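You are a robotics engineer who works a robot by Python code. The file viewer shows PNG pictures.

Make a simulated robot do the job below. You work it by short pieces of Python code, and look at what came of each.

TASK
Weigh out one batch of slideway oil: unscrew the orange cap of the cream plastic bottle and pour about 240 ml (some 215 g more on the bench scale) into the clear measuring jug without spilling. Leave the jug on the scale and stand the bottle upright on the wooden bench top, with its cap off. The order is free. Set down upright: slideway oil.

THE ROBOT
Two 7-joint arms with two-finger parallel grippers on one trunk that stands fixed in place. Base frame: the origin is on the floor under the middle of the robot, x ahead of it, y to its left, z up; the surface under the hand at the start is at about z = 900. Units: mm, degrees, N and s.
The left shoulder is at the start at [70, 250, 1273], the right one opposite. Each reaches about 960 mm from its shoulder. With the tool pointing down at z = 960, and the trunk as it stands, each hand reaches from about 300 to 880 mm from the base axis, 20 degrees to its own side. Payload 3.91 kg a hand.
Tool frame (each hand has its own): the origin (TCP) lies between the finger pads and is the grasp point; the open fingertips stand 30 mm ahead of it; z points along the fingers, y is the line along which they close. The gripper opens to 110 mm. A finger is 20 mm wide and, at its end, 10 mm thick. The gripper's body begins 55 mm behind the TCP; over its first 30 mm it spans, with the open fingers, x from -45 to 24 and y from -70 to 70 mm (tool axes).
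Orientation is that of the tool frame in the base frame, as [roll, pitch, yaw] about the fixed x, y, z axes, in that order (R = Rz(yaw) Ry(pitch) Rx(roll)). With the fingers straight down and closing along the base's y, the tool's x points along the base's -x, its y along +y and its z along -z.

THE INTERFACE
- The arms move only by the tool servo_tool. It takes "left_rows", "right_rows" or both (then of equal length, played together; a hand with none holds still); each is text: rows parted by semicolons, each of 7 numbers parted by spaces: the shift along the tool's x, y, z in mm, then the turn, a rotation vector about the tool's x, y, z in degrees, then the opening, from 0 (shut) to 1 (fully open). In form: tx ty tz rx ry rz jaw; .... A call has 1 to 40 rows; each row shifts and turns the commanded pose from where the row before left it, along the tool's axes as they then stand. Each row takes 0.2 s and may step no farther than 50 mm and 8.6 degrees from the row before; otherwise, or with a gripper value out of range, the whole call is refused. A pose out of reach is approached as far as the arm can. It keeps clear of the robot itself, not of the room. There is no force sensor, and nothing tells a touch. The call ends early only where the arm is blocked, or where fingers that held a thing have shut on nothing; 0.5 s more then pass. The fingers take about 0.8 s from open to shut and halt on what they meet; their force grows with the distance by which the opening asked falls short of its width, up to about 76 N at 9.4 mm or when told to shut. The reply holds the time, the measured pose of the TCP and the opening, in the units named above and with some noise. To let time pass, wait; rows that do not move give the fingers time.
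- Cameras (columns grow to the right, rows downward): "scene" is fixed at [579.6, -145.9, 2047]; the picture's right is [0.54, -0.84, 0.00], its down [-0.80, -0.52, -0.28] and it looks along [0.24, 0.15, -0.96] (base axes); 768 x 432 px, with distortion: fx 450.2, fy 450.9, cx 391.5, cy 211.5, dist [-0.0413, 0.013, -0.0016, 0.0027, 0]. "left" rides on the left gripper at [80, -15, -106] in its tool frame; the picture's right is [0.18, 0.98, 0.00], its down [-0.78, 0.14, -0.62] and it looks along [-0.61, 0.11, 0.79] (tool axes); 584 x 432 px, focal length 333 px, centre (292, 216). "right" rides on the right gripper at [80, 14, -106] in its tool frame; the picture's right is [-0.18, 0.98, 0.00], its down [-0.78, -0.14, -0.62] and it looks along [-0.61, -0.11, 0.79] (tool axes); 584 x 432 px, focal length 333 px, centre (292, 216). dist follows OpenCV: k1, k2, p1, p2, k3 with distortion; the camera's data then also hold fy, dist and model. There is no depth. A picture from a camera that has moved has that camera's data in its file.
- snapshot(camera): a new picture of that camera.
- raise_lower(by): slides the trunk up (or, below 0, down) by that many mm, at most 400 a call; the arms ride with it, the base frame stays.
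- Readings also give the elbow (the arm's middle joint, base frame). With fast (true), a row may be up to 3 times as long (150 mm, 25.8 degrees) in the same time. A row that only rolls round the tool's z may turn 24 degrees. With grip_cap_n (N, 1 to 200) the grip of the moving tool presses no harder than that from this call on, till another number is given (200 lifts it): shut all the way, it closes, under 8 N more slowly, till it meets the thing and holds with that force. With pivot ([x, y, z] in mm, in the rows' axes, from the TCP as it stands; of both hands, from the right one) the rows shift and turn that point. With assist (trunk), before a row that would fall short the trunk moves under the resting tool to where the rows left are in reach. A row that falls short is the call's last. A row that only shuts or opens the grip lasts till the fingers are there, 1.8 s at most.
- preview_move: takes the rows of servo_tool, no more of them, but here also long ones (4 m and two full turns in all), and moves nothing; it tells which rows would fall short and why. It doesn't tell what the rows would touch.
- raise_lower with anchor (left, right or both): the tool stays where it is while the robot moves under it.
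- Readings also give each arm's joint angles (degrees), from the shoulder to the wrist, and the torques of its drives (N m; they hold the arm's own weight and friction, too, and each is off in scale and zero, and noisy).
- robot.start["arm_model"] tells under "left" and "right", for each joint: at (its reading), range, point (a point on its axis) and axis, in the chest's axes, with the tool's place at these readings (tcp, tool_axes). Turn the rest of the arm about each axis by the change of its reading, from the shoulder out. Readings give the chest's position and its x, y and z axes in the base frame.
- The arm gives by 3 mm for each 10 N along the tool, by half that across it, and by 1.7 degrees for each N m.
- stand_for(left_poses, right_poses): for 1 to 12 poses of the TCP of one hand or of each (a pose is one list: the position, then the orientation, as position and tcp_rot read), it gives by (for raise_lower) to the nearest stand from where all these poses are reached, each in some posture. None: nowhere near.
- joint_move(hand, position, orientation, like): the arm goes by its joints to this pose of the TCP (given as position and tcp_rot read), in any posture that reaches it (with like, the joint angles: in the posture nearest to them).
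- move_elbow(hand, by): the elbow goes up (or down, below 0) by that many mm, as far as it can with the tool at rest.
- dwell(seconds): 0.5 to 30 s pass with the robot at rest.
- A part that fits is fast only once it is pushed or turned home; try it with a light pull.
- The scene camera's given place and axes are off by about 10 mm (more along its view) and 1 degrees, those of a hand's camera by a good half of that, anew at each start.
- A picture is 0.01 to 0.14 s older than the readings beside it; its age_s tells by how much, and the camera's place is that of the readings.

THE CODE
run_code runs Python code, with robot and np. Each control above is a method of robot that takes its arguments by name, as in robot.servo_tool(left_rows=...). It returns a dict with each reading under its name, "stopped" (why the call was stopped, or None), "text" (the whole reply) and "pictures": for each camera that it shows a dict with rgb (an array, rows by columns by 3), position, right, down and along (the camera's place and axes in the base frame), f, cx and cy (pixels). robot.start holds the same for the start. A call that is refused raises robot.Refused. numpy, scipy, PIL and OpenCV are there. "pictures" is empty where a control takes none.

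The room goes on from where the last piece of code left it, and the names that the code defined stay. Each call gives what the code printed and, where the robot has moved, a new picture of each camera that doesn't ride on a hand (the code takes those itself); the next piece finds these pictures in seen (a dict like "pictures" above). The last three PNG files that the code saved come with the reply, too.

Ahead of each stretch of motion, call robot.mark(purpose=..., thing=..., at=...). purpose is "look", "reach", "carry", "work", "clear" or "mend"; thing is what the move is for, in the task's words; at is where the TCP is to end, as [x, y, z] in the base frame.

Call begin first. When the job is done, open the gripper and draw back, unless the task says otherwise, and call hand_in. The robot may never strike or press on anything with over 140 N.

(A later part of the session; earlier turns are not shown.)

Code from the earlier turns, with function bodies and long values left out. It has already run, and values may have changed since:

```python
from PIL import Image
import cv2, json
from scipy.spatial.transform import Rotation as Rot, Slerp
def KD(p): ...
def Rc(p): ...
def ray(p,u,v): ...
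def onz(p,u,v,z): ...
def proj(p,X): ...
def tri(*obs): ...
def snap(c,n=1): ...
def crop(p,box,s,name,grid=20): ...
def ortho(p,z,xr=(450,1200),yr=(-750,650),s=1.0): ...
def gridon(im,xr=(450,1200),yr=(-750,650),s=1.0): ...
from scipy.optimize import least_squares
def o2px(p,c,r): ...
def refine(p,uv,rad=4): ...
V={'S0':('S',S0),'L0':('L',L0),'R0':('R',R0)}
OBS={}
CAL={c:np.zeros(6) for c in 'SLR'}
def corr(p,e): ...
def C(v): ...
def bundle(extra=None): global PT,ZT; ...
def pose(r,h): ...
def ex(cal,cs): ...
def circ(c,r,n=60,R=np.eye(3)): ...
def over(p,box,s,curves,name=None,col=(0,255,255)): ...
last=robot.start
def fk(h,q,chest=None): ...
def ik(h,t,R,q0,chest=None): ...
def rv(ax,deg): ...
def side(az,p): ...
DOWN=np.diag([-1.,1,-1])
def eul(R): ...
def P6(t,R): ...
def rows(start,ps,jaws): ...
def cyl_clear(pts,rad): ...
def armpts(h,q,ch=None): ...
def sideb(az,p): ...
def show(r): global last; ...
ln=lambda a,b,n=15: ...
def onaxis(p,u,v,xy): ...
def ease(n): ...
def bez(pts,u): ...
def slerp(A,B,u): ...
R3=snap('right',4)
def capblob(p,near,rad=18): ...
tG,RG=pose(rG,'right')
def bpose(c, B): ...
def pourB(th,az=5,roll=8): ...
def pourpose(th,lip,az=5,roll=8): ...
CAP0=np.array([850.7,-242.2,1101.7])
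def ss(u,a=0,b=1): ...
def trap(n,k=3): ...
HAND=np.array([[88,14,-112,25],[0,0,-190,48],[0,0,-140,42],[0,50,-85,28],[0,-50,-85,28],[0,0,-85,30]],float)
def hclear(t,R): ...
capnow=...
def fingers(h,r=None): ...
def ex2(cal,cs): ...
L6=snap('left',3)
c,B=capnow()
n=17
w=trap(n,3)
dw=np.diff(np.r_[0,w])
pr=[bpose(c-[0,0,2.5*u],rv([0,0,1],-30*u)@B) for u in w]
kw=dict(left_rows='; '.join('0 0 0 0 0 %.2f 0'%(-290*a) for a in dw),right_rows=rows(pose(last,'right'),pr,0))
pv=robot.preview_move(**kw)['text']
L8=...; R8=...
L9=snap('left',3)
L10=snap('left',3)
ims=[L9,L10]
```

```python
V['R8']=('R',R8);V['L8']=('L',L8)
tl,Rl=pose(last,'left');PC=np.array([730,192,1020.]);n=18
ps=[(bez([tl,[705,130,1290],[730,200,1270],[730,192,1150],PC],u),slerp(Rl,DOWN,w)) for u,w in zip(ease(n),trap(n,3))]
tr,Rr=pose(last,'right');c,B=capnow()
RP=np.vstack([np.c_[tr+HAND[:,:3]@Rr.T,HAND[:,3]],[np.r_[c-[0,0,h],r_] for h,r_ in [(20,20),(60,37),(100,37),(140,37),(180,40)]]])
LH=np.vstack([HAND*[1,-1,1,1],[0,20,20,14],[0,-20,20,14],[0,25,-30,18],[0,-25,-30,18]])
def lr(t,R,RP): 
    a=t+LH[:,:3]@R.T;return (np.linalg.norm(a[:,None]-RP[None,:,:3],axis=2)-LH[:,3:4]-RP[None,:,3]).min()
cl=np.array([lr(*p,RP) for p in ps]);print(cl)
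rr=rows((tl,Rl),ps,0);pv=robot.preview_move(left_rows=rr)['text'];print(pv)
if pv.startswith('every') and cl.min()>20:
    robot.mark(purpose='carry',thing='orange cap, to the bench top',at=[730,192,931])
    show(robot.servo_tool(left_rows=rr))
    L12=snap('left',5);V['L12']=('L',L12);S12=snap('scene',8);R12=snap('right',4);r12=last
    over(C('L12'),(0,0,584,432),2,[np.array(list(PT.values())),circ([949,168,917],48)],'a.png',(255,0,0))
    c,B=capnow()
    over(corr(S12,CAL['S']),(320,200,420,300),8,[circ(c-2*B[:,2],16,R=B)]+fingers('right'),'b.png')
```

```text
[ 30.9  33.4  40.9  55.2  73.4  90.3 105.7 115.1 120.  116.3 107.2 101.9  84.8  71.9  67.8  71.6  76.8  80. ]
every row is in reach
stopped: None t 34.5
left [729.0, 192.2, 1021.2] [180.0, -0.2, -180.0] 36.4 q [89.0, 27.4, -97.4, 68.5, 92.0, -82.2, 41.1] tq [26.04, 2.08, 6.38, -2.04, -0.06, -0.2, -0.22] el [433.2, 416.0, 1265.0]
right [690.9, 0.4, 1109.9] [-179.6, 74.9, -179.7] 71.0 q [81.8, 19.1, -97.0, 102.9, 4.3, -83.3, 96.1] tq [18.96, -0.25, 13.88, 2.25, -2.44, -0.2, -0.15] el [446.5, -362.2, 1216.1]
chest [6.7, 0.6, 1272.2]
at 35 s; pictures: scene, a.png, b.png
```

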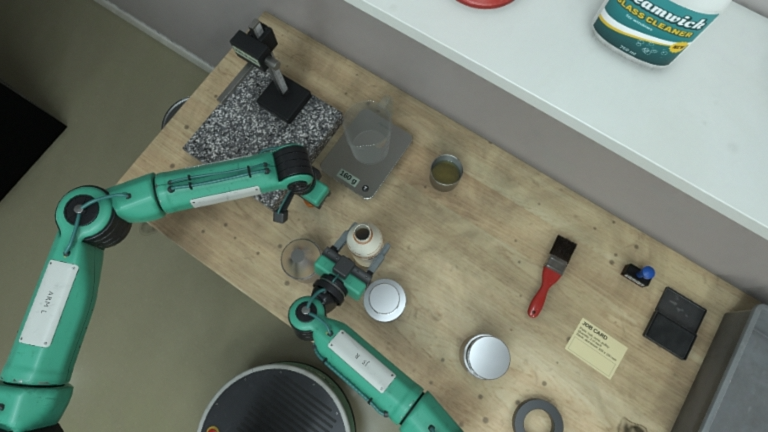

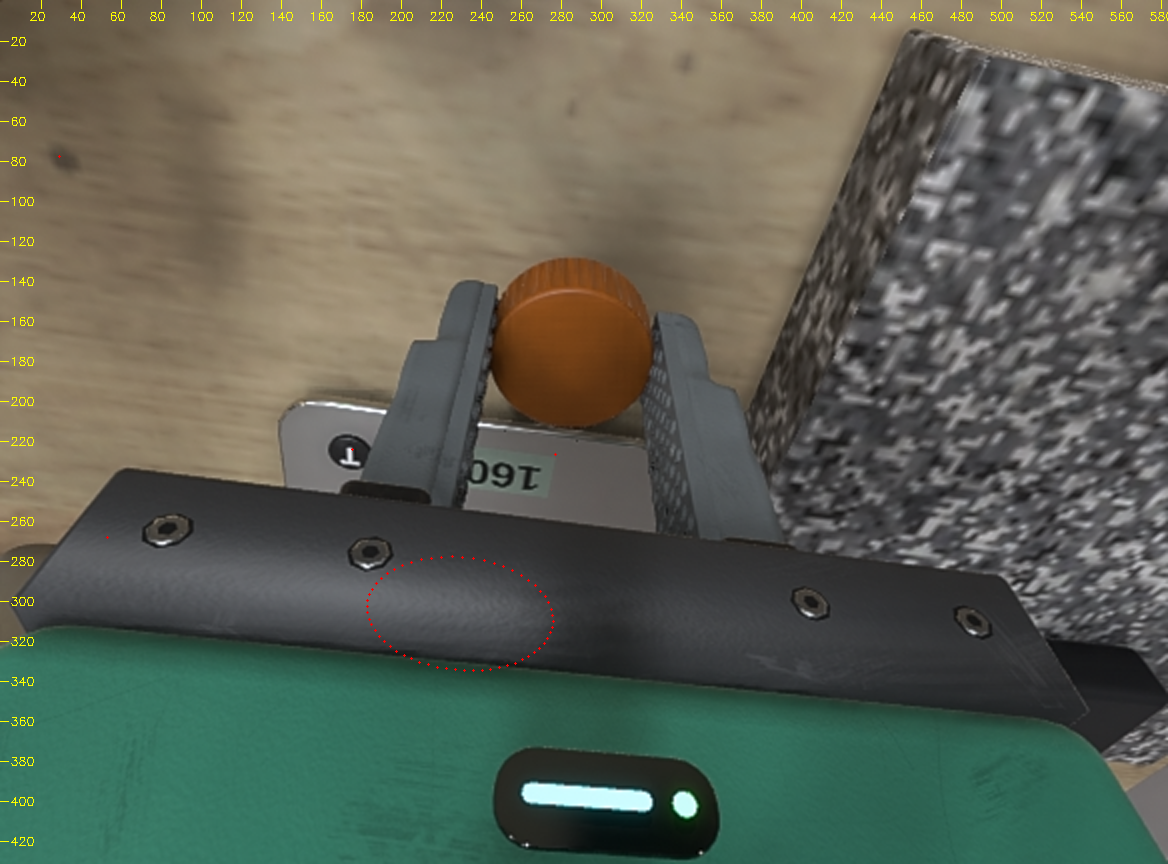

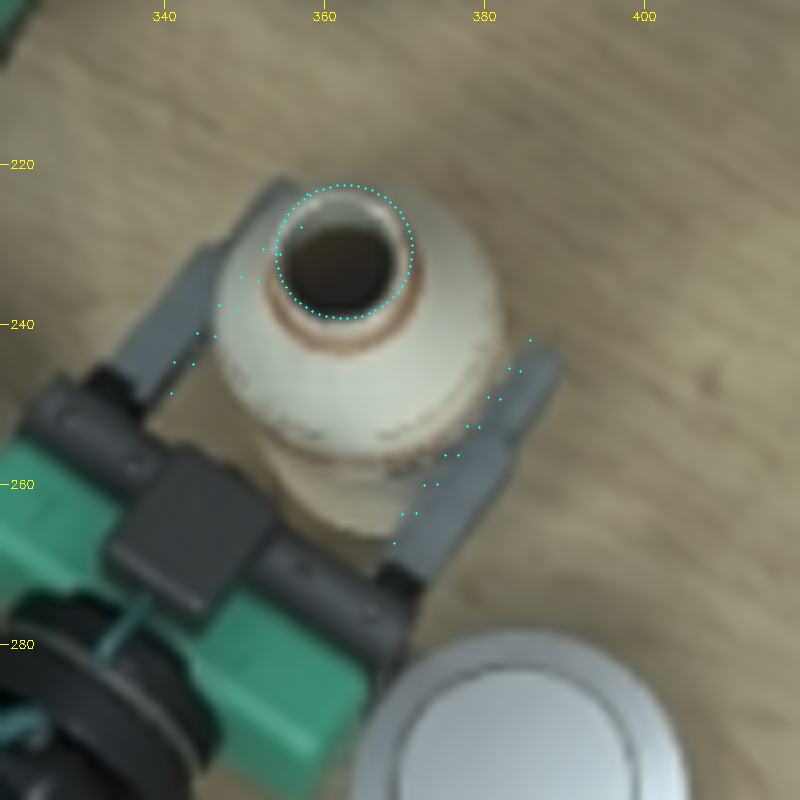

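```python
OBS['A']['L12']=refine(L12,(31.5,79.3),10);OBS['A']['L8']=refine(L8,(244,29),6)
OBS['_tare']['L12']=np.array([174.5,225.7]);OBS['_tare']['L8']=np.array([131.7,56.4])
OBS['_disp']['L12']=np.array([277,228.5]);OBS['_disp']['L8']=np.array([121.5,119.3])
bundle(ex2)
print(tri(*[(C(v),*uv) for v,uv in OBS['A'].items() if v[0]=='L']))
show(robot.raise_lower(by=-80,anchor='right'))
L13=snap('left',3);Image.fromarray(L13['rgb']).save('a.png')
```

```text
S [0.06, 9.8, 7.88, -1.17, -0.25, -0.44]
L [2.97, 3.32, -3.71, -0.43, 0.26, 0.07]
R [-0.69, 5.13, 5.05, 0.61, 0.27, -0.16]
ZT 899.8650486939072 1.4625697708359693 sd pt [0.5 0.6 1.4]
{('_cyl1', 'S0'): [-1.0, 0.5]}
(array([745.6,  18.7, 899.8]), [1.2, 1.2, 1.0, 1.7])
stopped: None t 36.4
left [729.4, 191.6, 939.9] [180.0, -0.2, -180.0] 36.4 q [89.2, 27.3, -98.2, 68.4, 92.4, -81.8, 41.0] tq [25.12, 1.86, 6.28, -2.17, -0.1, -0.05, -0.24] el [435.6, 417.0, 1187.1]
right [691.5, -0.1, 1110.5] [179.6, 75.1, 179.5] 71.0 q [88.5, 19.8, -92.9, 105.2, 12.2, -84.9, 91.8] tq [18.94, 0.21, 13.81, 0.46, -2.58, 0.11, -0.13] el [452.7, -365.0, 1182.4]
chest [4.8, 0.4, 1193.4]
at 36 s; pictures: scene, a.png
```

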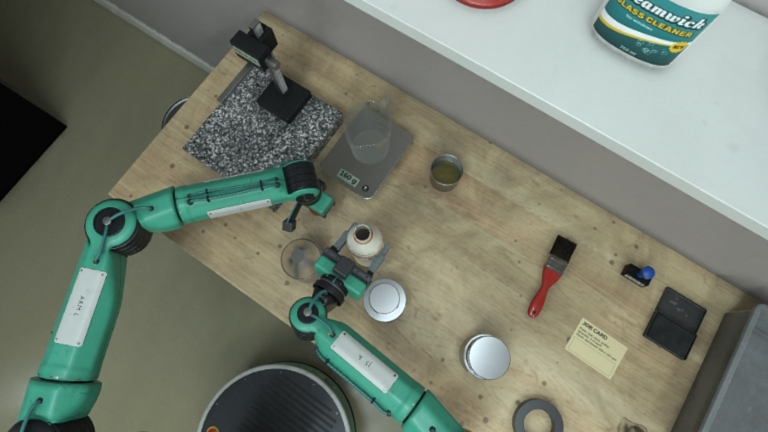

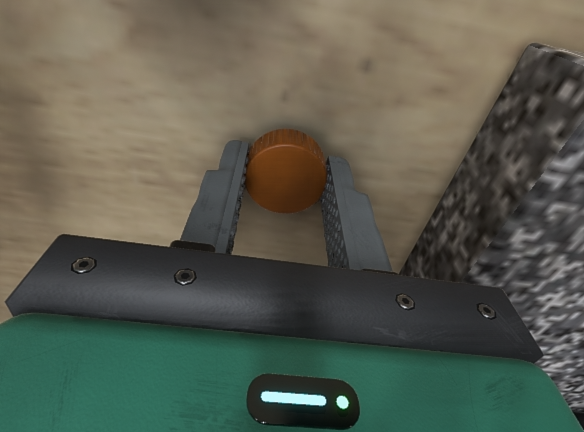

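```python
show(robot.servo_tool(left_rows='0 0 4 0 0 0 0; 0 0 3 0 0 0 0; 0 0 2 0 0 0 0'))
L14=snap('left',3)
c8=C('R8');print(c8['position'],[onaxis(c8,*uv,[947,166]) for uv in [(402.5,54.5),(542,27.5)]])
J=np.array([946.5,166]);ZR=1064
cv=[circ(np.r_[J,917],48),circ(np.r_[J,ZR],57)]
S12c=corr(S12,CAL['S'])
def enh(p,k=3):
    q=dict(p);a=p['rgb'].astype(float);b=cv2.GaussianBlur(a,(0,0),8);q['rgb']=np.clip(128+(a-b)*k+(b-100)*.5,0,255).astype(np.uint8);return q
a=over(enh(C('S0')),(325,85,415,175),7,cv);b=over(enh(C('L8')),(0,0,126,126),5,cv)
Image.fromarray(np.hstack([a,b])).save('b.png');over(c8,(385,0,565,80),7,cv,'a.png');Image.fromarray(L14['rgb']).save('c.png')
```

```text
stopped: None t 37.2
left [728.7, 190.1, 931.9] [180.0, -0.1, -180.0] 36.4 q [88.6, 27.2, -98.2, 68.4, 91.9, -81.2, 41.1] tq [24.24, 2.68, 5.55, -1.68, -0.08, -0.13, -0.21] el [434.4, 416.9, 1181.1]
right [692.0, 0.3, 1110.7] [179.6, 75.1, 179.5] 71.0 q [88.5, 19.7, -92.9, 105.2, 12.1, -84.9, 91.9] tq [18.92, 0.5, 14.02, 1.0, -2.53, -0.03, -0.14] el [452.7, -365.0, 1182.4]
chest [5.0, 0.3, 1193.4]
[ 570.7   12.7 1068.4] [array([ -57.4, 1064.1]), array([  63.1, 1064.8])]
at 37 s; pictures: scene, b.png, a.png, c.png
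```

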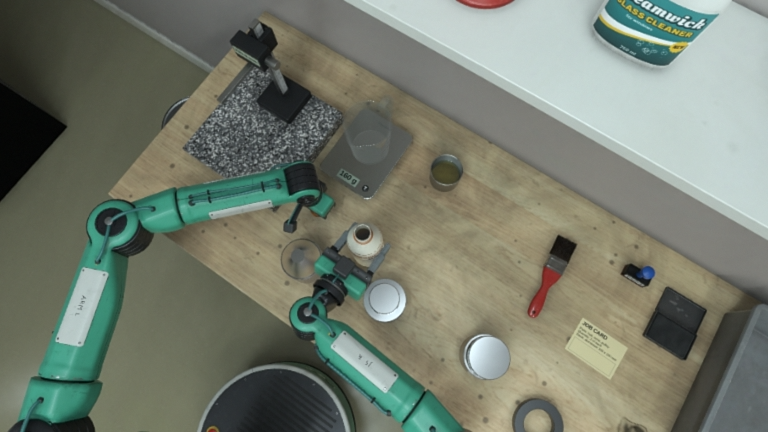

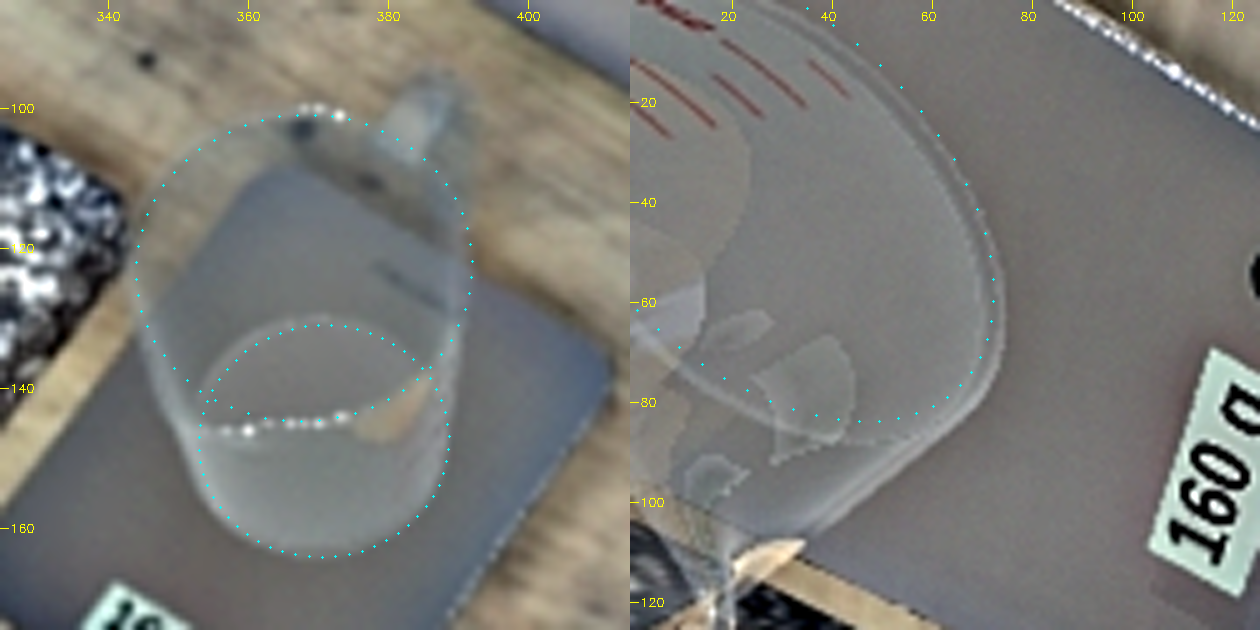

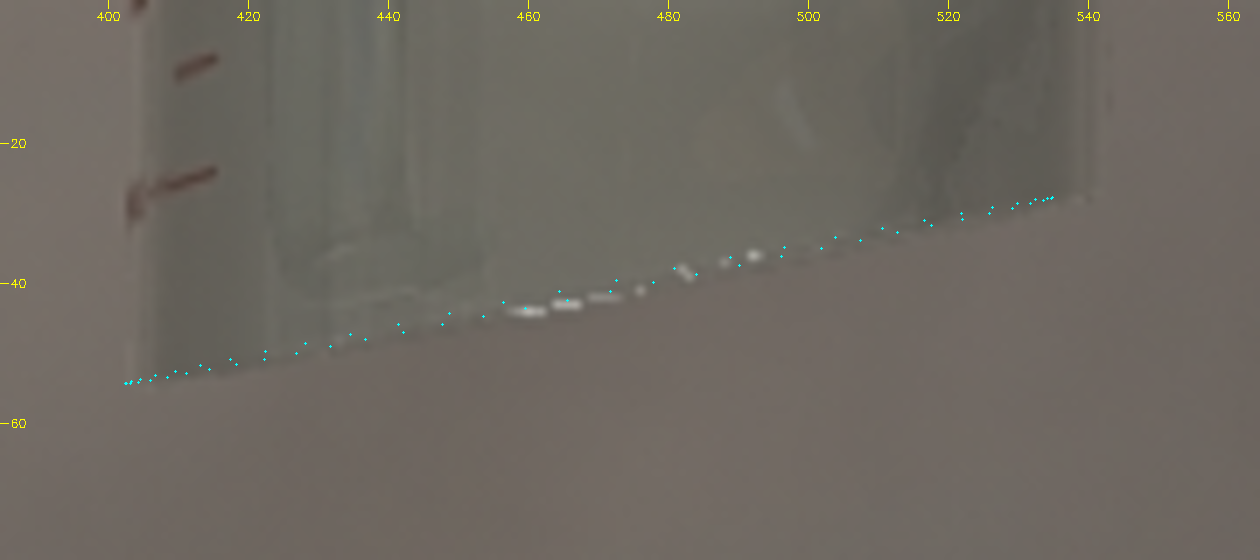

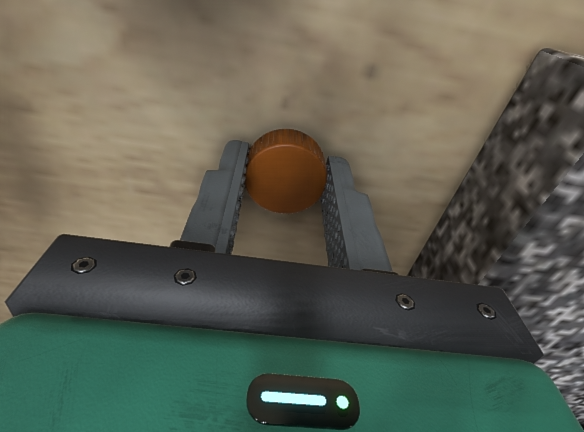

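```python
J=np.array([946,168.]);ZR=1064.5
HH=[0,4,133,140,147,156,174,179,179.1,183,183.1,199.5];RO=[33,36.5,36.5,34.5,31,24.5,16.2,16.2,19,19,16.2,16.2]
RI=[32,35.3,35.3,33.3,29.8,23.3,14.5,14.5,14.5,14.5,14.5,14.5]
g=np.stack(np.meshgrid(np.arange(-36,36.1,1.5),np.arange(-36,36.1,1.5),np.arange(2.5,199.5,1.5),indexing='ij'),-1).reshape(-1,3)
g=g[np.hypot(g[:,0],g[:,1])<np.interp(g[:,2],HH,RI)]
def vkeep(th):
    a=np.radians(th);return (((g[:,2]-199.5)*np.cos(a)-(g[:,1]-14.5)*np.sin(a))<0).sum()*1.5**3/1000
print([(th,round(vkeep(th))) for th in list(range(0,60,10))+list(range(55,96,3))])
def pourpose(th,lip,az=0,roll=8):
    B0=rv([0,0,1],az)@rv([1,0,0],-th);return bpose(np.array(lip)-B0@[0,16,-2],pourB(th,az,roll))
hs=np.arange(0,200,3.);BS=np.vstack([circ([0,0,h-201.5],np.interp(h,HH,RO),24) for h in hs])
HB=np.array([[x,y,z] for x in (-10,10) for y in (-52,-36,36,52) for z in np.arange(-55,31,10)]+[[x,y,z] for x in (-24,0,24) for y in np.arange(-70,71,14) for z in (-55,-80,-105)]+[[-45,y,z] for y in np.arange(-70,71,14) for z in (-55,-85)],float)
def jugclear(t,R):
    B=R@RG.T;c=t-B@(tG-CAP0);out=[]
    for p in (c+BS@B.T,t+HB@R.T):
        dh=np.clip(np.hypot(*(p[:,:2]-J).T)-60,0,None);dv=np.clip(p[:,2]-ZR,0,None);out.append(np.hypot(dh,dv).min())
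    return np.array(out)
TH=[0,15,30,40,50,60,70,80,90,100]
LY=[70,105,138,149,151,152,152,152,152,152];LZ=[1200,1175,1145,1127,1118,1112,1106,1100,1094,1088]
from scipy.interpolate import PchipInterpolator as PI
def lipat(th): return np.array([940,PI(TH,LY)(th),PI(TH,LZ)(th)])
for th in range(0,101,5):
    t,R=pourpose(th,lipat(th));print(th,lipat(th),t,jugclear(t,R),hclear(t,R).min().round(),round(np.linalg.norm(t-190*R[:,2]-[75,-252,1191])))
def lookpose(cam,aim):
    tl,Rl=pose(r12,'left');p=C('L12');Rm=Rl.T@Rc(p);tm=Rl.T@(p['position']-tl)
    def f(x): R=rv([0,0,1],x[0])@rv([0,1,0],-x[1])@DOWN;d=np.array(aim,float)-cam;return (R@Rm)[:,2]-d/np.linalg.norm(d)
    x=least_squares(f,[-30,35]).x;R=rv([0,0,1],x[0])@rv([0,1,0],-x[1])@DOWN
    q=dict(p);q['position']=np.array(cam,float);q['right'],q['down'],q['along']=(R@Rm).T
    return np.array(cam)-R@tm,R,q,x
tw,Rw,qw,x=lookpose([590,320,1170],[940,160,1075]);print(tw,x,proj(qw,[[847,165,916],[835,200,916],[946,168,917],[946,168,1064],[940,150,1125]]))
```

```text
[(0, 619), (10, 617), (20, 615), (30, 613), (40, 611), (50, 607), (55, 599), (58, 592), (61, 582), (64, 569), (67, 552), (70, 530), (73, 498), (76, 452), (79, 391), (82, 323), (85, 254), (88, 185), (91, 122), (94, 66)]
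0 [ 940.   70. 1200.] [ 931.6   53.3 1096.8] [18.  16.3] 126.0 732
5 [ 940.    81.9 1192.2] [ 931.6   56.2 1090.9] [17.1  5.7] 127.0 735
10 [ 940.    93.6 1183.9] [ 931.6   59.2 1085.1] [14.9  0. ] 128.0 738
15 [ 940.  105. 1175.] [ 931.6   62.1 1079.6] [11.5  0. ] 126.0 742
20 [ 940.   117.  1165.3] [ 931.6   66.  1074. ] [6. 0.] 119.0 745
25 [ 940.   128.8 1155. ] [ 931.6   70.  1068.5] [0. 0.] 113.0 750
30 [ 940.  138. 1145.] [ 931.6   71.9 1064. ] [0. 0.] 108.0 753
35 [ 940.   144.9 1135.1] [ 931.6   72.  1060.2] [0. 0.] 104.0 755
40 [ 940.  149. 1127.] [ 931.6   69.9 1058.7] [0. 0.] 101.0 757
45 [ 940.   150.3 1121.9] [ 931.6   65.5 1060.8] [0.  0.4] 102.0 757
50 [ 940.  151. 1118.] [ 931.6   61.2 1064.5] [0.  7.8] 103.0 757
55 [ 940.   151.7 1114.8] [ 931.6   57.5 1069.4] [ 0.  10.5] 105.0 757
60 [ 940.  152. 1112.] [ 931.6   54.3 1074.9] [ 0.6 12.7] 107.0 757
65 [ 940.  152. 1109.] [ 931.6   51.4 1080.5] [ 4.2 15.2] 109.0 757
70 [ 940.  152. 1106.] [ 931.6   49.3 1086.4] [ 7.1 18. ] 111.0 758
75 [ 940.  152. 1103.] [ 931.6   48.  1092.4] [10.2 20.9] 113.0 758
80 [ 940.  152. 1100.] [ 931.6   47.5 1098.6] [12.8 23.8] 114.0 759
85 [ 940.  152. 1097.] [ 931.6   47.7 1104.7] [15.1 26.1] 116.0 761
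90 [ 940.  152. 1094.] [ 931.6   48.8 1110.7] [17.2 28.2] 117.0 762
95 [ 940.  152. 1091.] [ 931.6   50.7 1116.7] [19.1 30.1] 118.0 764
100 [ 940.  152. 1088.] [ 931.6   53.3 1122.4] [20.9 31.4] 118.0 766
[ 708.8  265.1 1132. ] [-31.4  38.1] [[278.5  47.2]
 [305.4  31.2]
 [312.5 101. ]
 [301.  208.5]
 [279.5 257.3]]
at 37 s; pictures: none, as the robot has not moved
```

```python
TH=[0,15,30,40,50,60,70,80,90,100]
LY=[40,72,108,130,143,146,146,146,146,146];LZ=[1212,1198,1174,1156,1138,1122,1110,1100,1092,1088]
def lipat(th): return np.array([942,PI(TH,LY)(th),PI(TH,LZ)(th)])
def pp(th,off=0): return pourpose(th,lipat(th)+off,10,6)
for th in range(0,101,5):
    t,R=pp(th);print(th,lipat(th),t,jugclear(t,R),hclear(t,R).min().round(),round(np.linalg.norm(t-190*R[:,2]-[75,-252,1191])))
tw,Rw,qw,x=lookpose([585,325,1165],[940,160,1092]);print(tw,x,proj(qw,[[847,165,916],[835,200,916],[946,168,917],[946,168,1064],[942,146,1120]]))
tr,Rr=pose(last,'right');tl,Rl=pose(last,'left');n=26;pr=[];pl=[];jl=[]
t0_,R0_=pp(0)
for u in np.arange(1,n+1)/n:
    th=52*ss(u,.38,1);t,R=pp(th);k=1-ss(u,.12,.75)
    pr.append((t+(tr-t0_)*k,Rot.from_rotvec(Rot.from_matrix(Rr@R0_.T).as_rotvec()*k).as_matrix()@R))
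    w=ss(u,.08,.72);pl.append((bez([tl,tl+[0,0,90],tw-[0,10,70],tw],w),slerp(Rl,Rw,ss(u,.22,.75))));jl.append(.55+.35*ss(u,.25,.6))
print(np.min([jugclear(*p) for p in pr],0),np.min([hclear(*p) for p in pr],0))
def RPof(t,R):
    B=R@RG.T;c=t-B@(tG-CAP0)
    return np.vstack([np.c_[t+HAND[:,:3]@R.T,HAND[:,3]],[np.r_[c-B[:,2]*h,r_] for h,r_ in [(20,20),(60,37),(100,37),(140,37),(180,40)]]])
LH=np.vstack([HAND*[1,-1,1,1],[0,50,20,14],[0,-50,20,14],[0,55,-40,18],[0,-55,-40,18]])
print(np.array([lr(*a,RPof(*b)) for a,b in zip(pl,pr)]),[round(lr(tw,Rw,RPof(*pp(th)))) for th in (60,80,95)])
print(np.min([cyl_clear(t+LH[:,:3]@R.T,LH[:,3]) for t,R in pl],0))
kw=dict(right_rows=rows((tr,Rr),pr,0),left_rows=rows((tl,Rl),pl,jl))
print(robot.preview_move(**kw)['text'])
print(robot.preview_move(right_rows=rows((tr,Rr),pr+[pp(th) for th in (60,70,80,90,97,80,60,30,0)],0))['text'])
for k in kw: a=np.array([r.split() for r in kw[k].split(';')],float);print(np.linalg.norm(a[:,:3],axis=1).max(),np.linalg.norm(a[:,3:6],axis=1).max())
```

```text
0 [ 942.   40. 1212.] [ 936.6   22.4 1108.8] [47.3 41.1] 121.0 721
5 [ 942.    50.2 1208.3] [ 938.1   23.8 1107. ] [49.2 37. ] 122.0 724
10 [ 942.    60.9 1203.6] [ 939.6   25.9 1104.8] [49.6 33.4] 123.0 727
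15 [ 942.   72. 1198.] [ 941.1   28.6 1102.6] [48.3 30.6] 125.0 730
20 [ 942.    83.8 1191. ] [ 942.5   32.4 1099.7] [45.  28.4] 126.0 733
25 [ 942.    96.1 1182.7] [ 943.9   37.  1096.1] [39.8 21.4] 127.0 737
30 [ 942.  108. 1174.] [ 945.2   41.7 1092.8] [33.8 15.9] 128.0 741
35 [ 942.   119.8 1165.1] [ 946.3   46.8 1090. ] [27.3 12.8] 130.0 745
40 [ 942.  130. 1156.] [ 947.4   50.8 1087.5] [21.3 11.2] 131.0 749
45 [ 942.   137.9 1146.9] [ 948.4   53.2 1085.5] [16.5 11.7] 132.0 752
50 [ 942.  143. 1138.] [ 949.3   53.3 1084.3] [13.3 12.9] 133.0 754
55 [ 942.   145.1 1129.6] [ 950.    51.1 1083.9] [11.5 12. ] 131.0 755
60 [ 942.  146. 1122.] [ 950.7   48.4 1084.6] [11.2 14.1] 130.0 756
65 [ 942.   146.  1115.6] [ 951.2   45.6 1086.9] [12.3 17. ] 129.0 756
70 [ 942.  146. 1110.] [ 951.5   43.5 1090.1] [13.6 20. ] 128.0 756
75 [ 942.   146.  1104.7] [ 951.8   42.2 1093.9] [14.9 23.2] 128.0 757
80 [ 942.  146. 1100.] [ 951.9   41.6 1098.3] [15.9 26.4] 127.0 757
85 [ 942.   146.  1095.6] [ 951.8   41.9 1102.9] [17.1 29.5] 127.0 758
90 [ 942.  146. 1092.] [ 951.6   42.9 1108.4] [18.5 31.5] 127.0 758
95 [ 942.   146.  1089.6] [ 951.3   44.7 1114.9] [20.6 33. ] 127.0 759
100 [ 942.  146. 1088.] [ 950.9   47.3 1122.1] [23.1 34.7] 127.0 759
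[ 705.3  268.5 1134.6] [-31.7  41.4] [[280.6  31.5]
 [307.8  15.5]
 [315.2  85.8]
 [302.6 194.8]
 [279.4 238.7]]
[12.7 11.3] [ 25.6 248.9  60. ]
[ 76.4  76.4  76.2  75.1  74.   75.2  80.8  73.3  66.8  71.5  87.3 107.1 127.1 137.2 148.1 158.7 162.1 157.6 151.6 143.4 136.6 131.7 128.2 126.6 126.  125.8] [124, 119, 111]
[171.  419.2  16.3]
every row is in reach
every row is in reach
23.046682581230645 4.8565758513586506
19.587078112878398 5.627932746577557
at 37 s; pictures: scene
```

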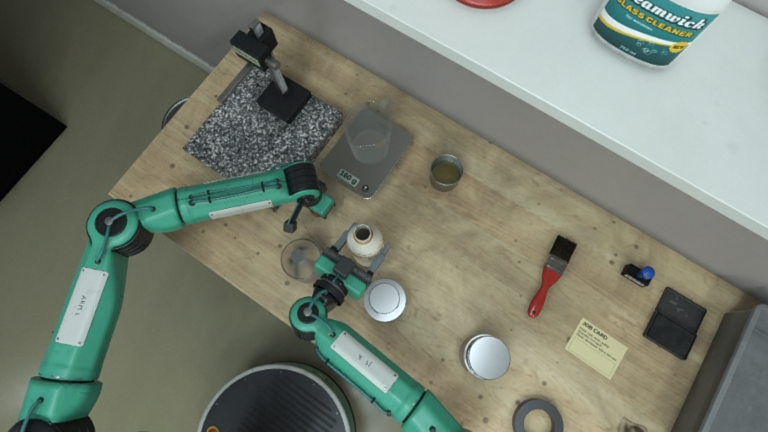

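```python
LY=[40,72,106,127,142,146,146,146,146,146];LZ=[1214,1201,1180,1163,1145,1128,1114,1103,1094,1089]
pr=[];t0_,R0_=pp(0)
for u in np.arange(1,n+1)/n:
    th=50*ss(u,.38,1);t,R=pp(th);k=1-ss(u,.12,.75)
    pr.append((t+(tr-t0_)*k,Rot.from_rotvec(Rot.from_matrix(Rr@R0_.T).as_rotvec()*k).as_matrix()@R))
print(np.min([jugclear(*p) for p in pr],0))
robot.mark(purpose='clear',thing='orange cap',at=tw.round().tolist())
r=robot.servo_tool(left_rows='0 0 0 0 0 0 0.55');print(r['left_opening'],r['stopped'])
kw=dict(right_rows=rows((tr,Rr),pr[2:],0),left_rows=rows((tl,Rl),pl[2:],jl[2:]))
pv=robot.preview_move(**kw)['text'];print(pv)
if pv.startswith('every') and r['left_opening']>50:
    robot.mark(purpose='carry',thing='cream plastic bottle, to the clear measuring jug',at=pr[-1][0].round().tolist())
    show(robot.servo_tool(**kw));THc=50;print(pr[-1][0],eul(pr[-1][1]))
def state():
    c,B=capnow();a=B[:,2];d=np.array([0,0,-1.])+a*a[2];d/=np.linalg.norm(d)
    print('t',last['clock'],'tilt %.1f'%np.degrees(np.arccos(a[2])),'lip',c-2*a+16*d,'clear',jugclear(*pose(last,'right')))
    return [circ(c-2*a,16,R=B),circ(np.r_[J,ZR],59)]
cv=state();L15=snap('left',4);S15=snap('scene',4)
over(corr(L15,CAL['L']),(0,0,584,300),2.5,cv,'a.png');over(corr(S15,CAL['S']),(310,80,490,230),6,cv,'b.png')
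```

```text
[19.3 13.8]
60.2 None
every row is in reach
stopped: None t 43.5
left [704.2, 269.9, 1132.9] [179.8, 41.3, 148.4] 98.4 q [96.1, 55.6, -85.6, 98.2, 85.5, -58.2, 13.4] tq [19.49, 1.02, 7.98, -1.96, -0.12, 0.53, -0.23] el [308.3, 569.9, 1222.8]
right [949.2, 52.0, 1090.0] [-107.9, 37.2, -98.7] 71.0 q [91.0, -8.3, -109.1, 32.5, 27.7, -36.3, 35.5] tq [24.68, 0.27, 7.62, -4.75, -1.58, 0.22, -0.28] el [463.4, -173.5, 1195.6]
chest [6.8, 1.0, 1194.9]
[ 949.3   52.3 1091.3] [-107.7   37.1  -98.7]
t 43.5 tilt 49.8 lip [ 941.9  141.6 1144. ] clear [18.6 15.9]
at 43 s; pictures: scene, a.png, b.png
```

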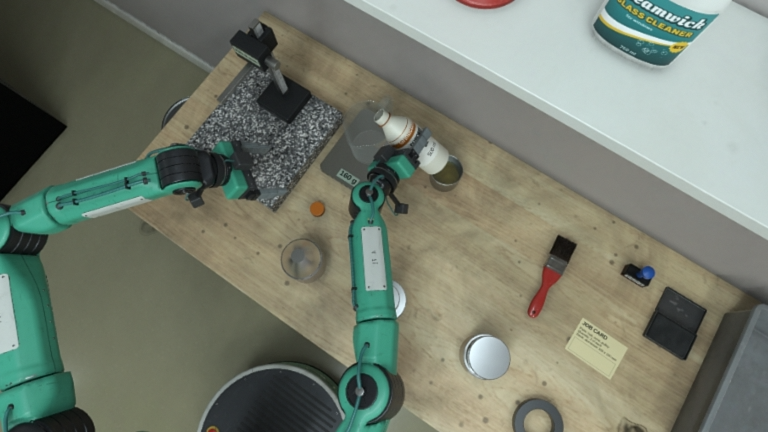

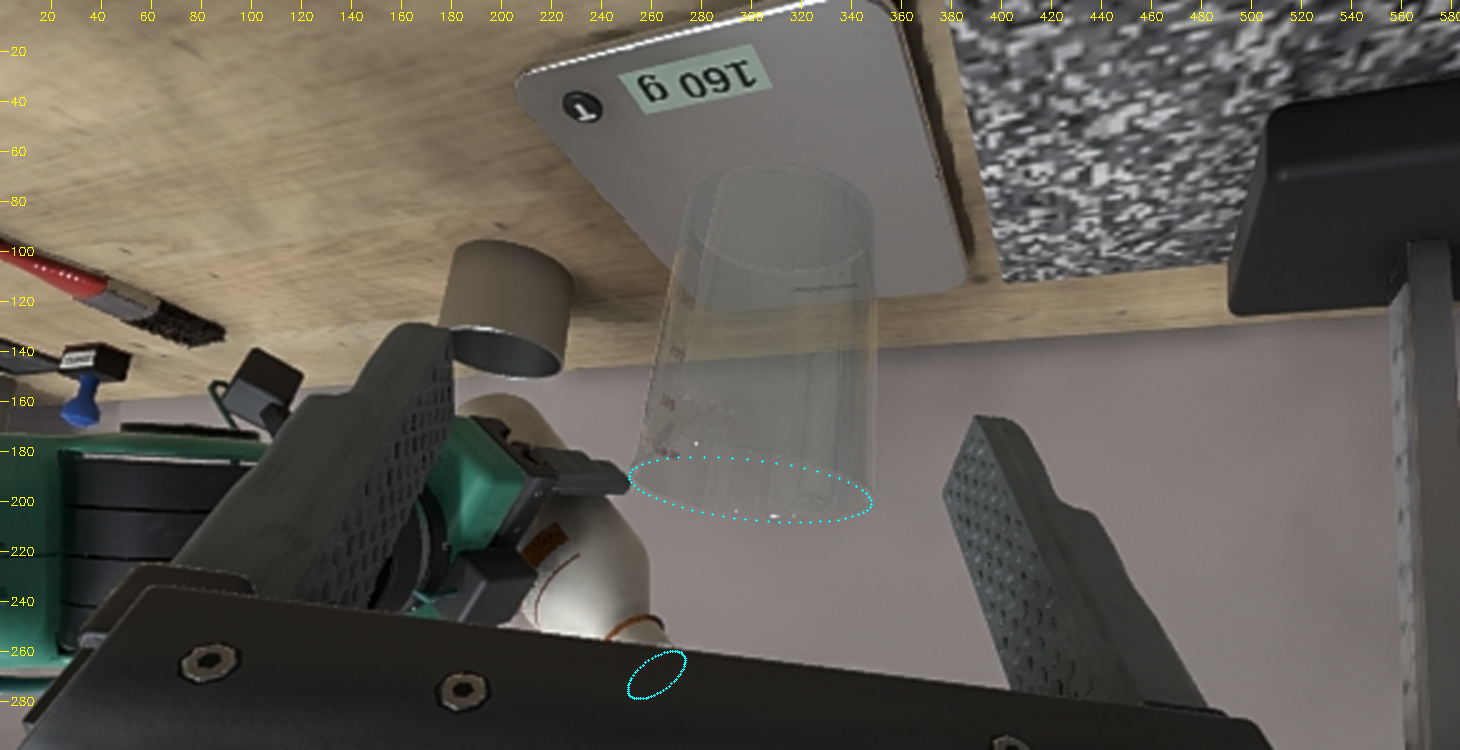

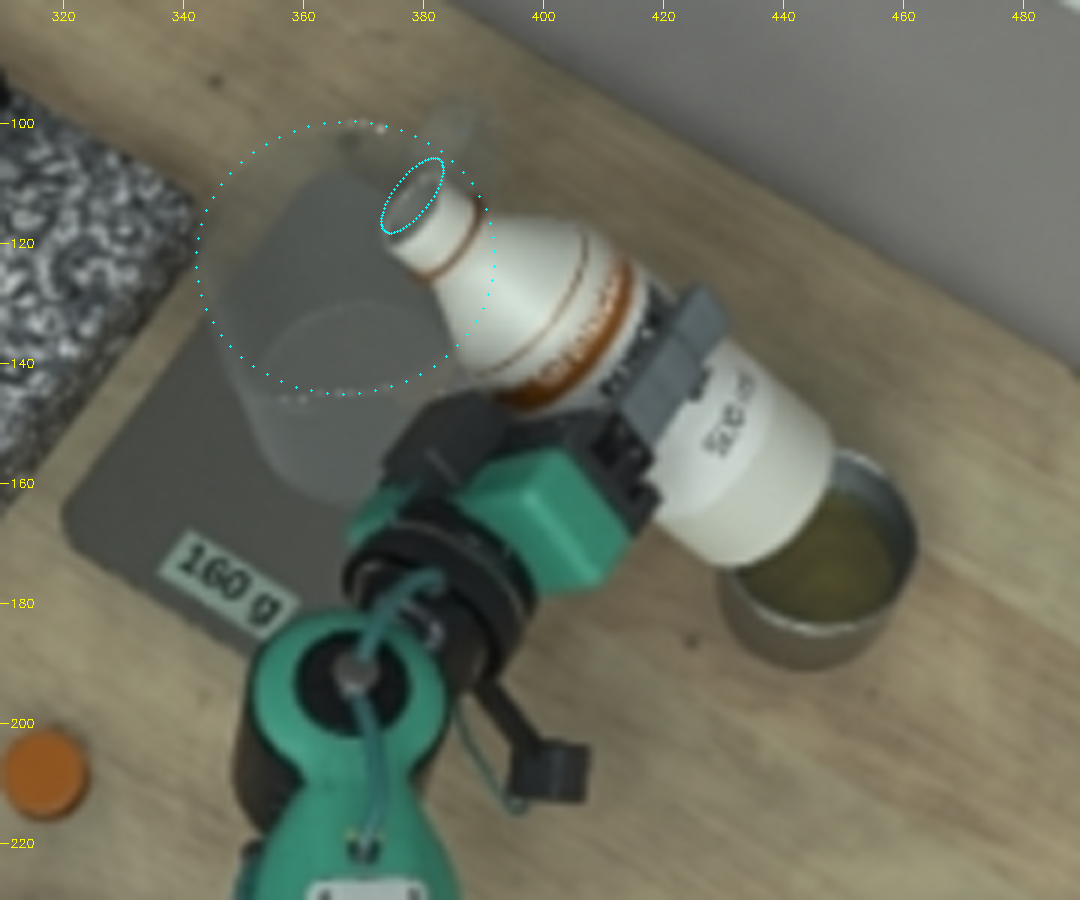

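```python
LOG=[]
Hd=cv2.getPerspectiveTransform(np.float32([[308.5,34],[258,45],[247,29],[301,17]]),np.float32([[10,8],[170,8],[170,68],[10,68]]))
def look():
    p=robot.snapshot(camera='left')['pictures']['left'];a=capnow()[1][:,2]
    LOG.append((last['clock'],THc,np.degrees(np.arccos(a[2])),p))
def tilt(ths):
    global THc,last
    last=robot.servo_tool(right_rows=rows(pp(THc),[pp(t) for t in ths],0));THc=ths[-1]
    if last['stopped']: print('STOP',last['stopped'])
    look()
def wait(s):
    global last
    last=robot.dwell(seconds=s);look()
def sheet(k,name='a.png'):
    out=[]
    for t,th,tm,p in LOG[k:]:
        d=cv2.warpPerspective(p['rgb'],Hd,(300,100),flags=cv2.INTER_CUBIC);cv2.putText(d,'t%.1f %.1f/%.1f'%(t,th,tm),(5,92),0,.6,(255,255,0),1)
        out.append(np.vstack([d,cv2.resize(p['rgb'][50:270,220:370][::-1,::-1],None,fx=2,fy=2,interpolation=cv2.INTER_CUBIC)]))
    Image.fromarray(np.hstack(out)).save(name)
robot.mark(purpose='work',thing='pour slideway oil into the clear measuring jug',at=pp(84)[0].round().tolist())
tilt([51,53,55.5,58,60.5,63,65,67,68.5,70,71,72,73,74,75,76,77])
wait(0.7);wait(0.7)
sheet(0);cv=state();crop(snap('scene',1),(310,80,490,230),6,'b.png')
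```

```text
t 49.4 tilt 77.1 lip [ 942.8  147.6 1103.7] clear [15.2 23. ]
at 49 s; pictures: scene, a.png, b.png
```

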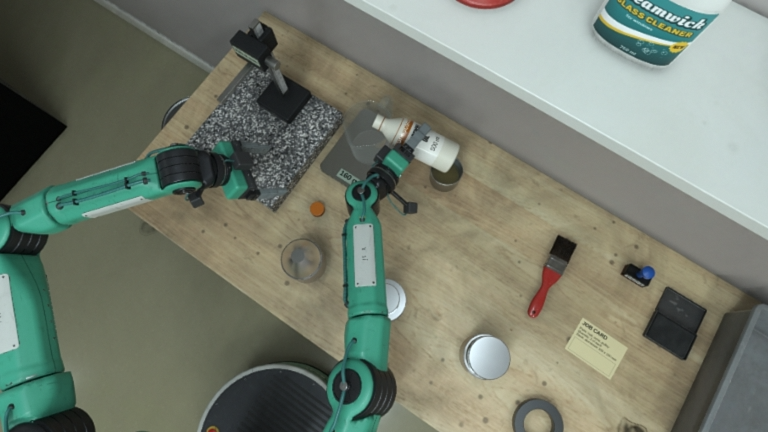

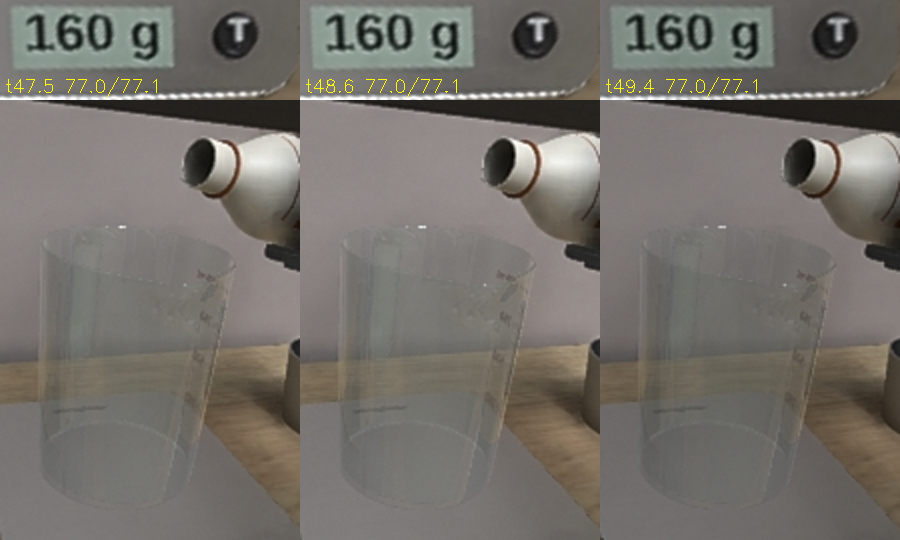

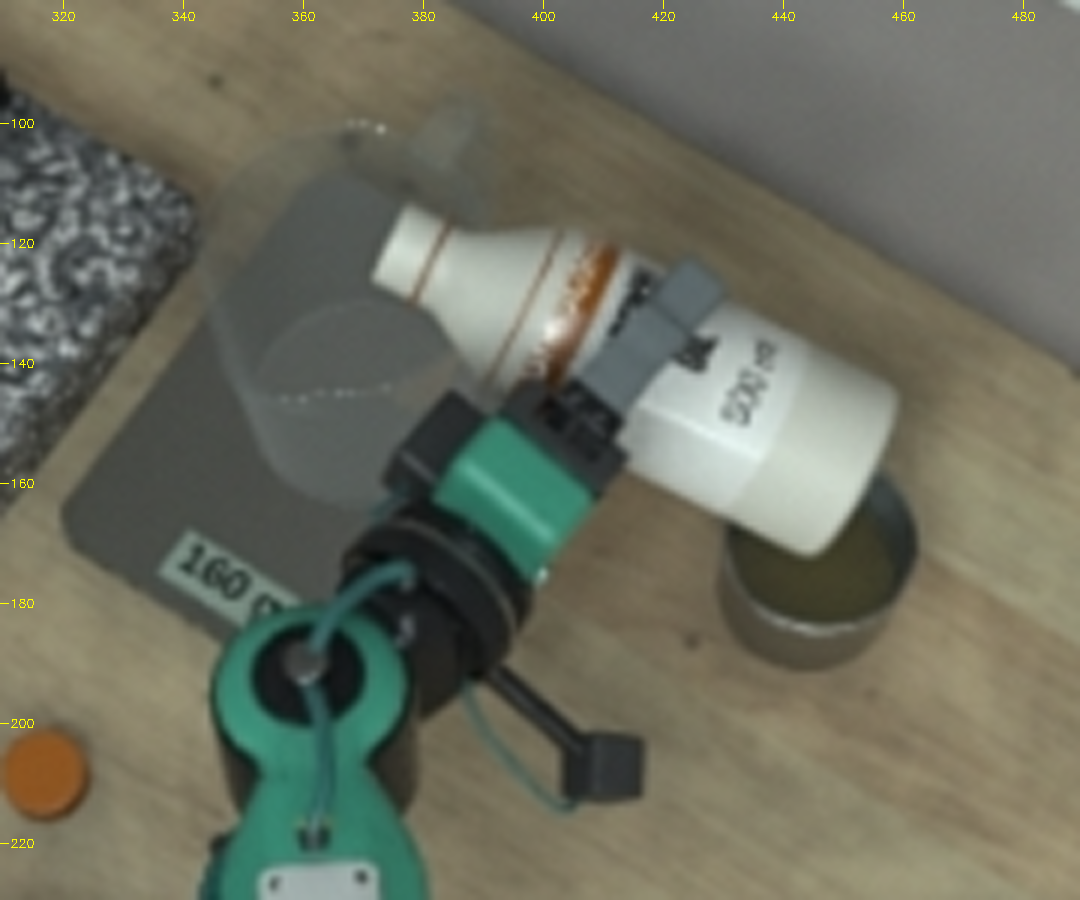

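```python
k=len(LOG)
tilt(list(np.linspace(77,83,9)[1:]));wait(0.5);wait(0.5)
sheet(k);cv=state()
```

```text
t 53.2 tilt 82.8 lip [ 941.9  147.4 1098.6] clear [16.4 27.1]
at 54 s; pictures: scene, a.png
```

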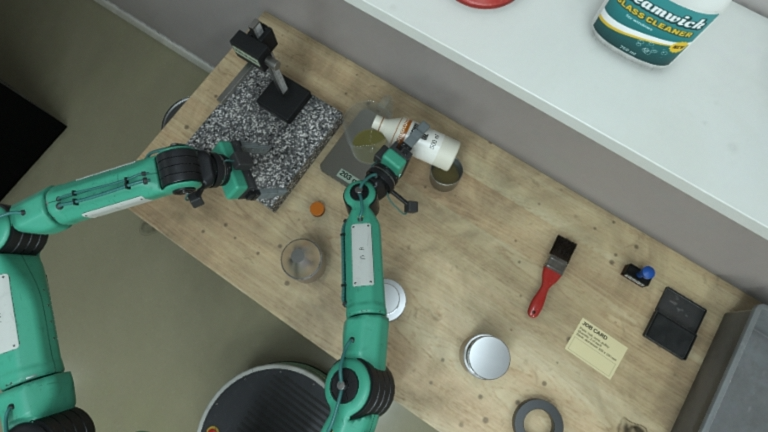

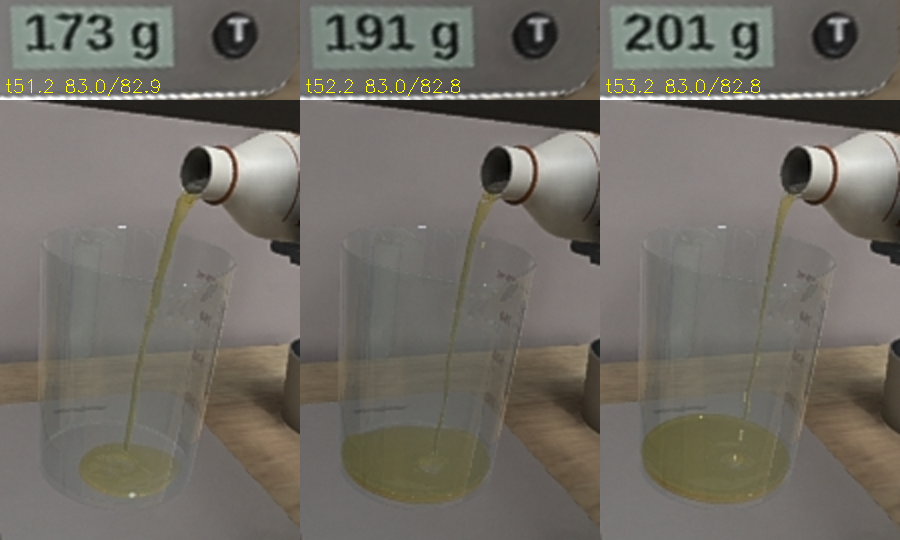

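```python
k=len(LOG)
for a,b in [(83,85),(85,86.5),(86.5,88)]: tilt(list(np.linspace(a,b,6)[1:]))
wait(0.5)
sheet(k);cv=state()
```

```text
t 63.4 tilt 88.1 lip [ 941.4  147.9 1092.8] clear [16.4 29.5]
at 64 s; pictures: scene, a.png
```

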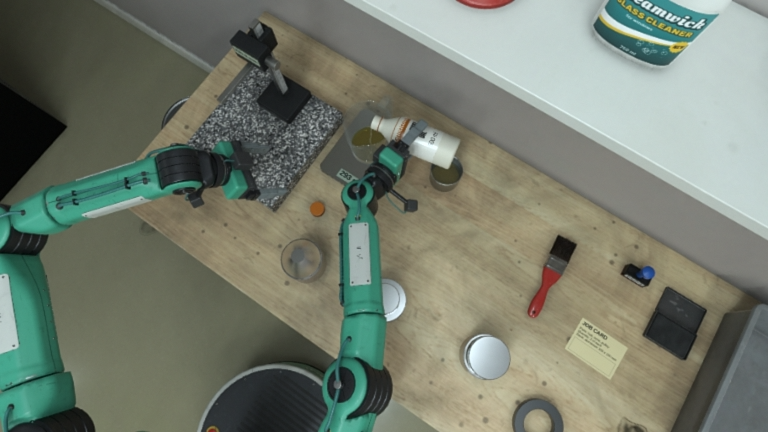

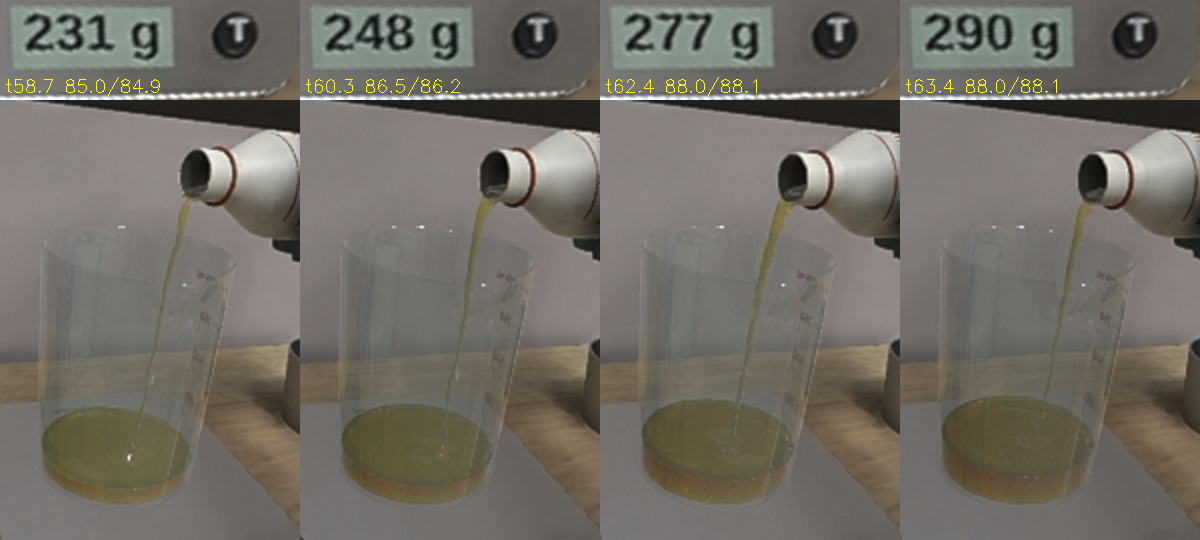

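```python
k=len(LOG)
for a,b in [(88,89.7),(89.7,91)]: tilt(list(np.linspace(a,b,5)[1:]))
wait(0.5)
sheet(k);cv=state()
```

```text
t 71.2 tilt 90.8 lip [ 941.6  148.2 1093.3] clear [19.  30.6]
at 72 s; pictures: scene, a.png
```

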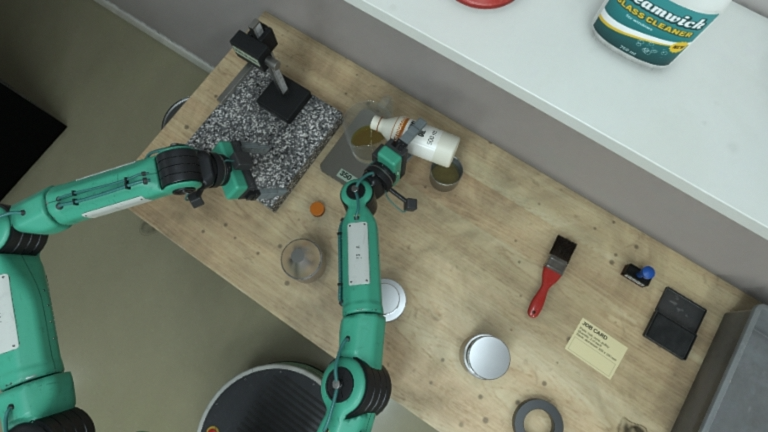

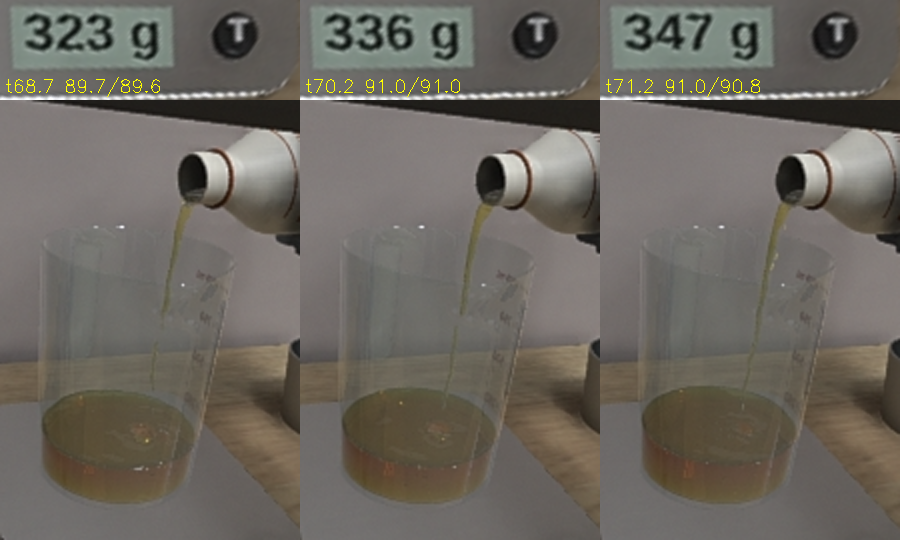

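```python
k=len(LOG)
tilt([91.25,91.5]);wait(0.5)
sheet(k);cv=state()
```

```text
t 77.0 tilt 91.5 lip [ 941.8  148.2 1092. ] clear [18.6 30.5]
at 77 s; pictures: scene, a.png
```

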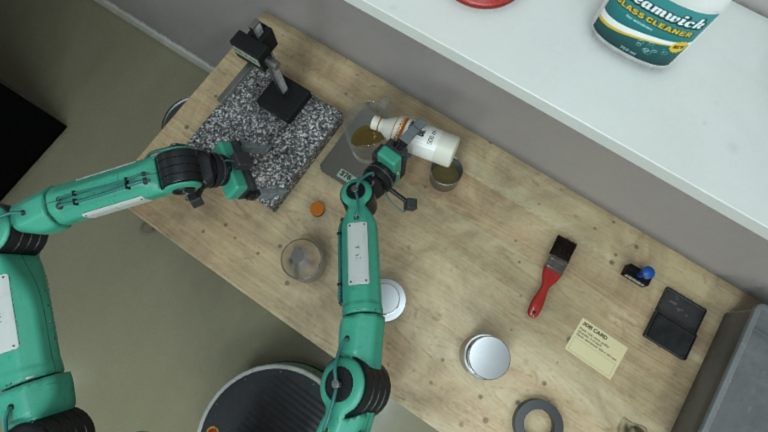

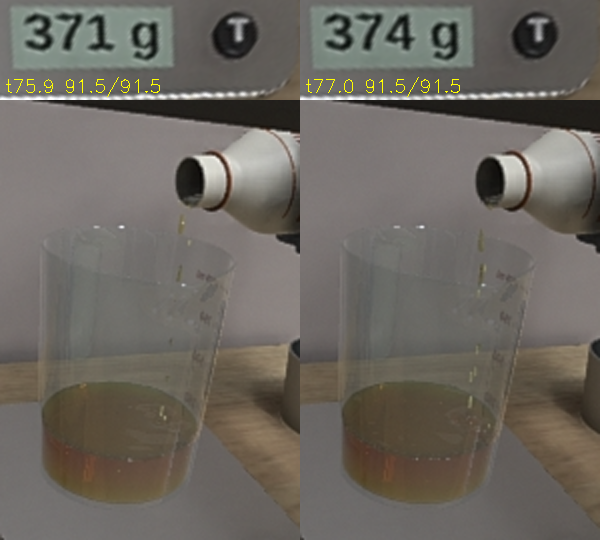

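```python
k=len(LOG)
tilt([90,87.5,84,80,75,70,65,61,58]);wait(0.6)
sheet(k);cv=state();show(last)
Lx=snap('left',3);Rx=snap('right',3);Image.fromarray(Lx['rgb'][::-1,::-1]).resize((1168,864),Image.LANCZOS).save('b.png')
Image.fromarray(np.dstack([cv2.cvtColor(R3['rgb'],7),cv2.cvtColor(Rx['rgb'],7),cv2.cvtColor(Rx['rgb'],7)])).resize((1168,864)).save('c.png')
```

```text
t 84.0 tilt 58.3 lip [ 940.6  146.  1130.5] clear [15.7 14.7]
stopped: None t 84.0
left [704.0, 270.1, 1132.9] [179.9, 41.4, 148.4] 98.4 q [96.1, 55.6, -85.5, 98.2, 85.5, -58.3, 13.4] tq [19.49, 0.98, 7.73, -2.34, -0.12, 0.52, -0.22] el [308.3, 569.9, 1222.8]
right [949.1, 49.6, 1090.3] [-105.0, 29.1, -97.0] 70.9 q [90.6, -9.3, -109.4, 30.9, 25.8, -37.8, 29.1] tq [23.36, 0.38, 6.84, -3.96, -1.36, 0.07, -0.24] el [461.5, -167.7, 1190.2]
chest [6.3, 2.7, 1193.1]
at 84 s; pictures: scene, a.png, b.png, c.png
```

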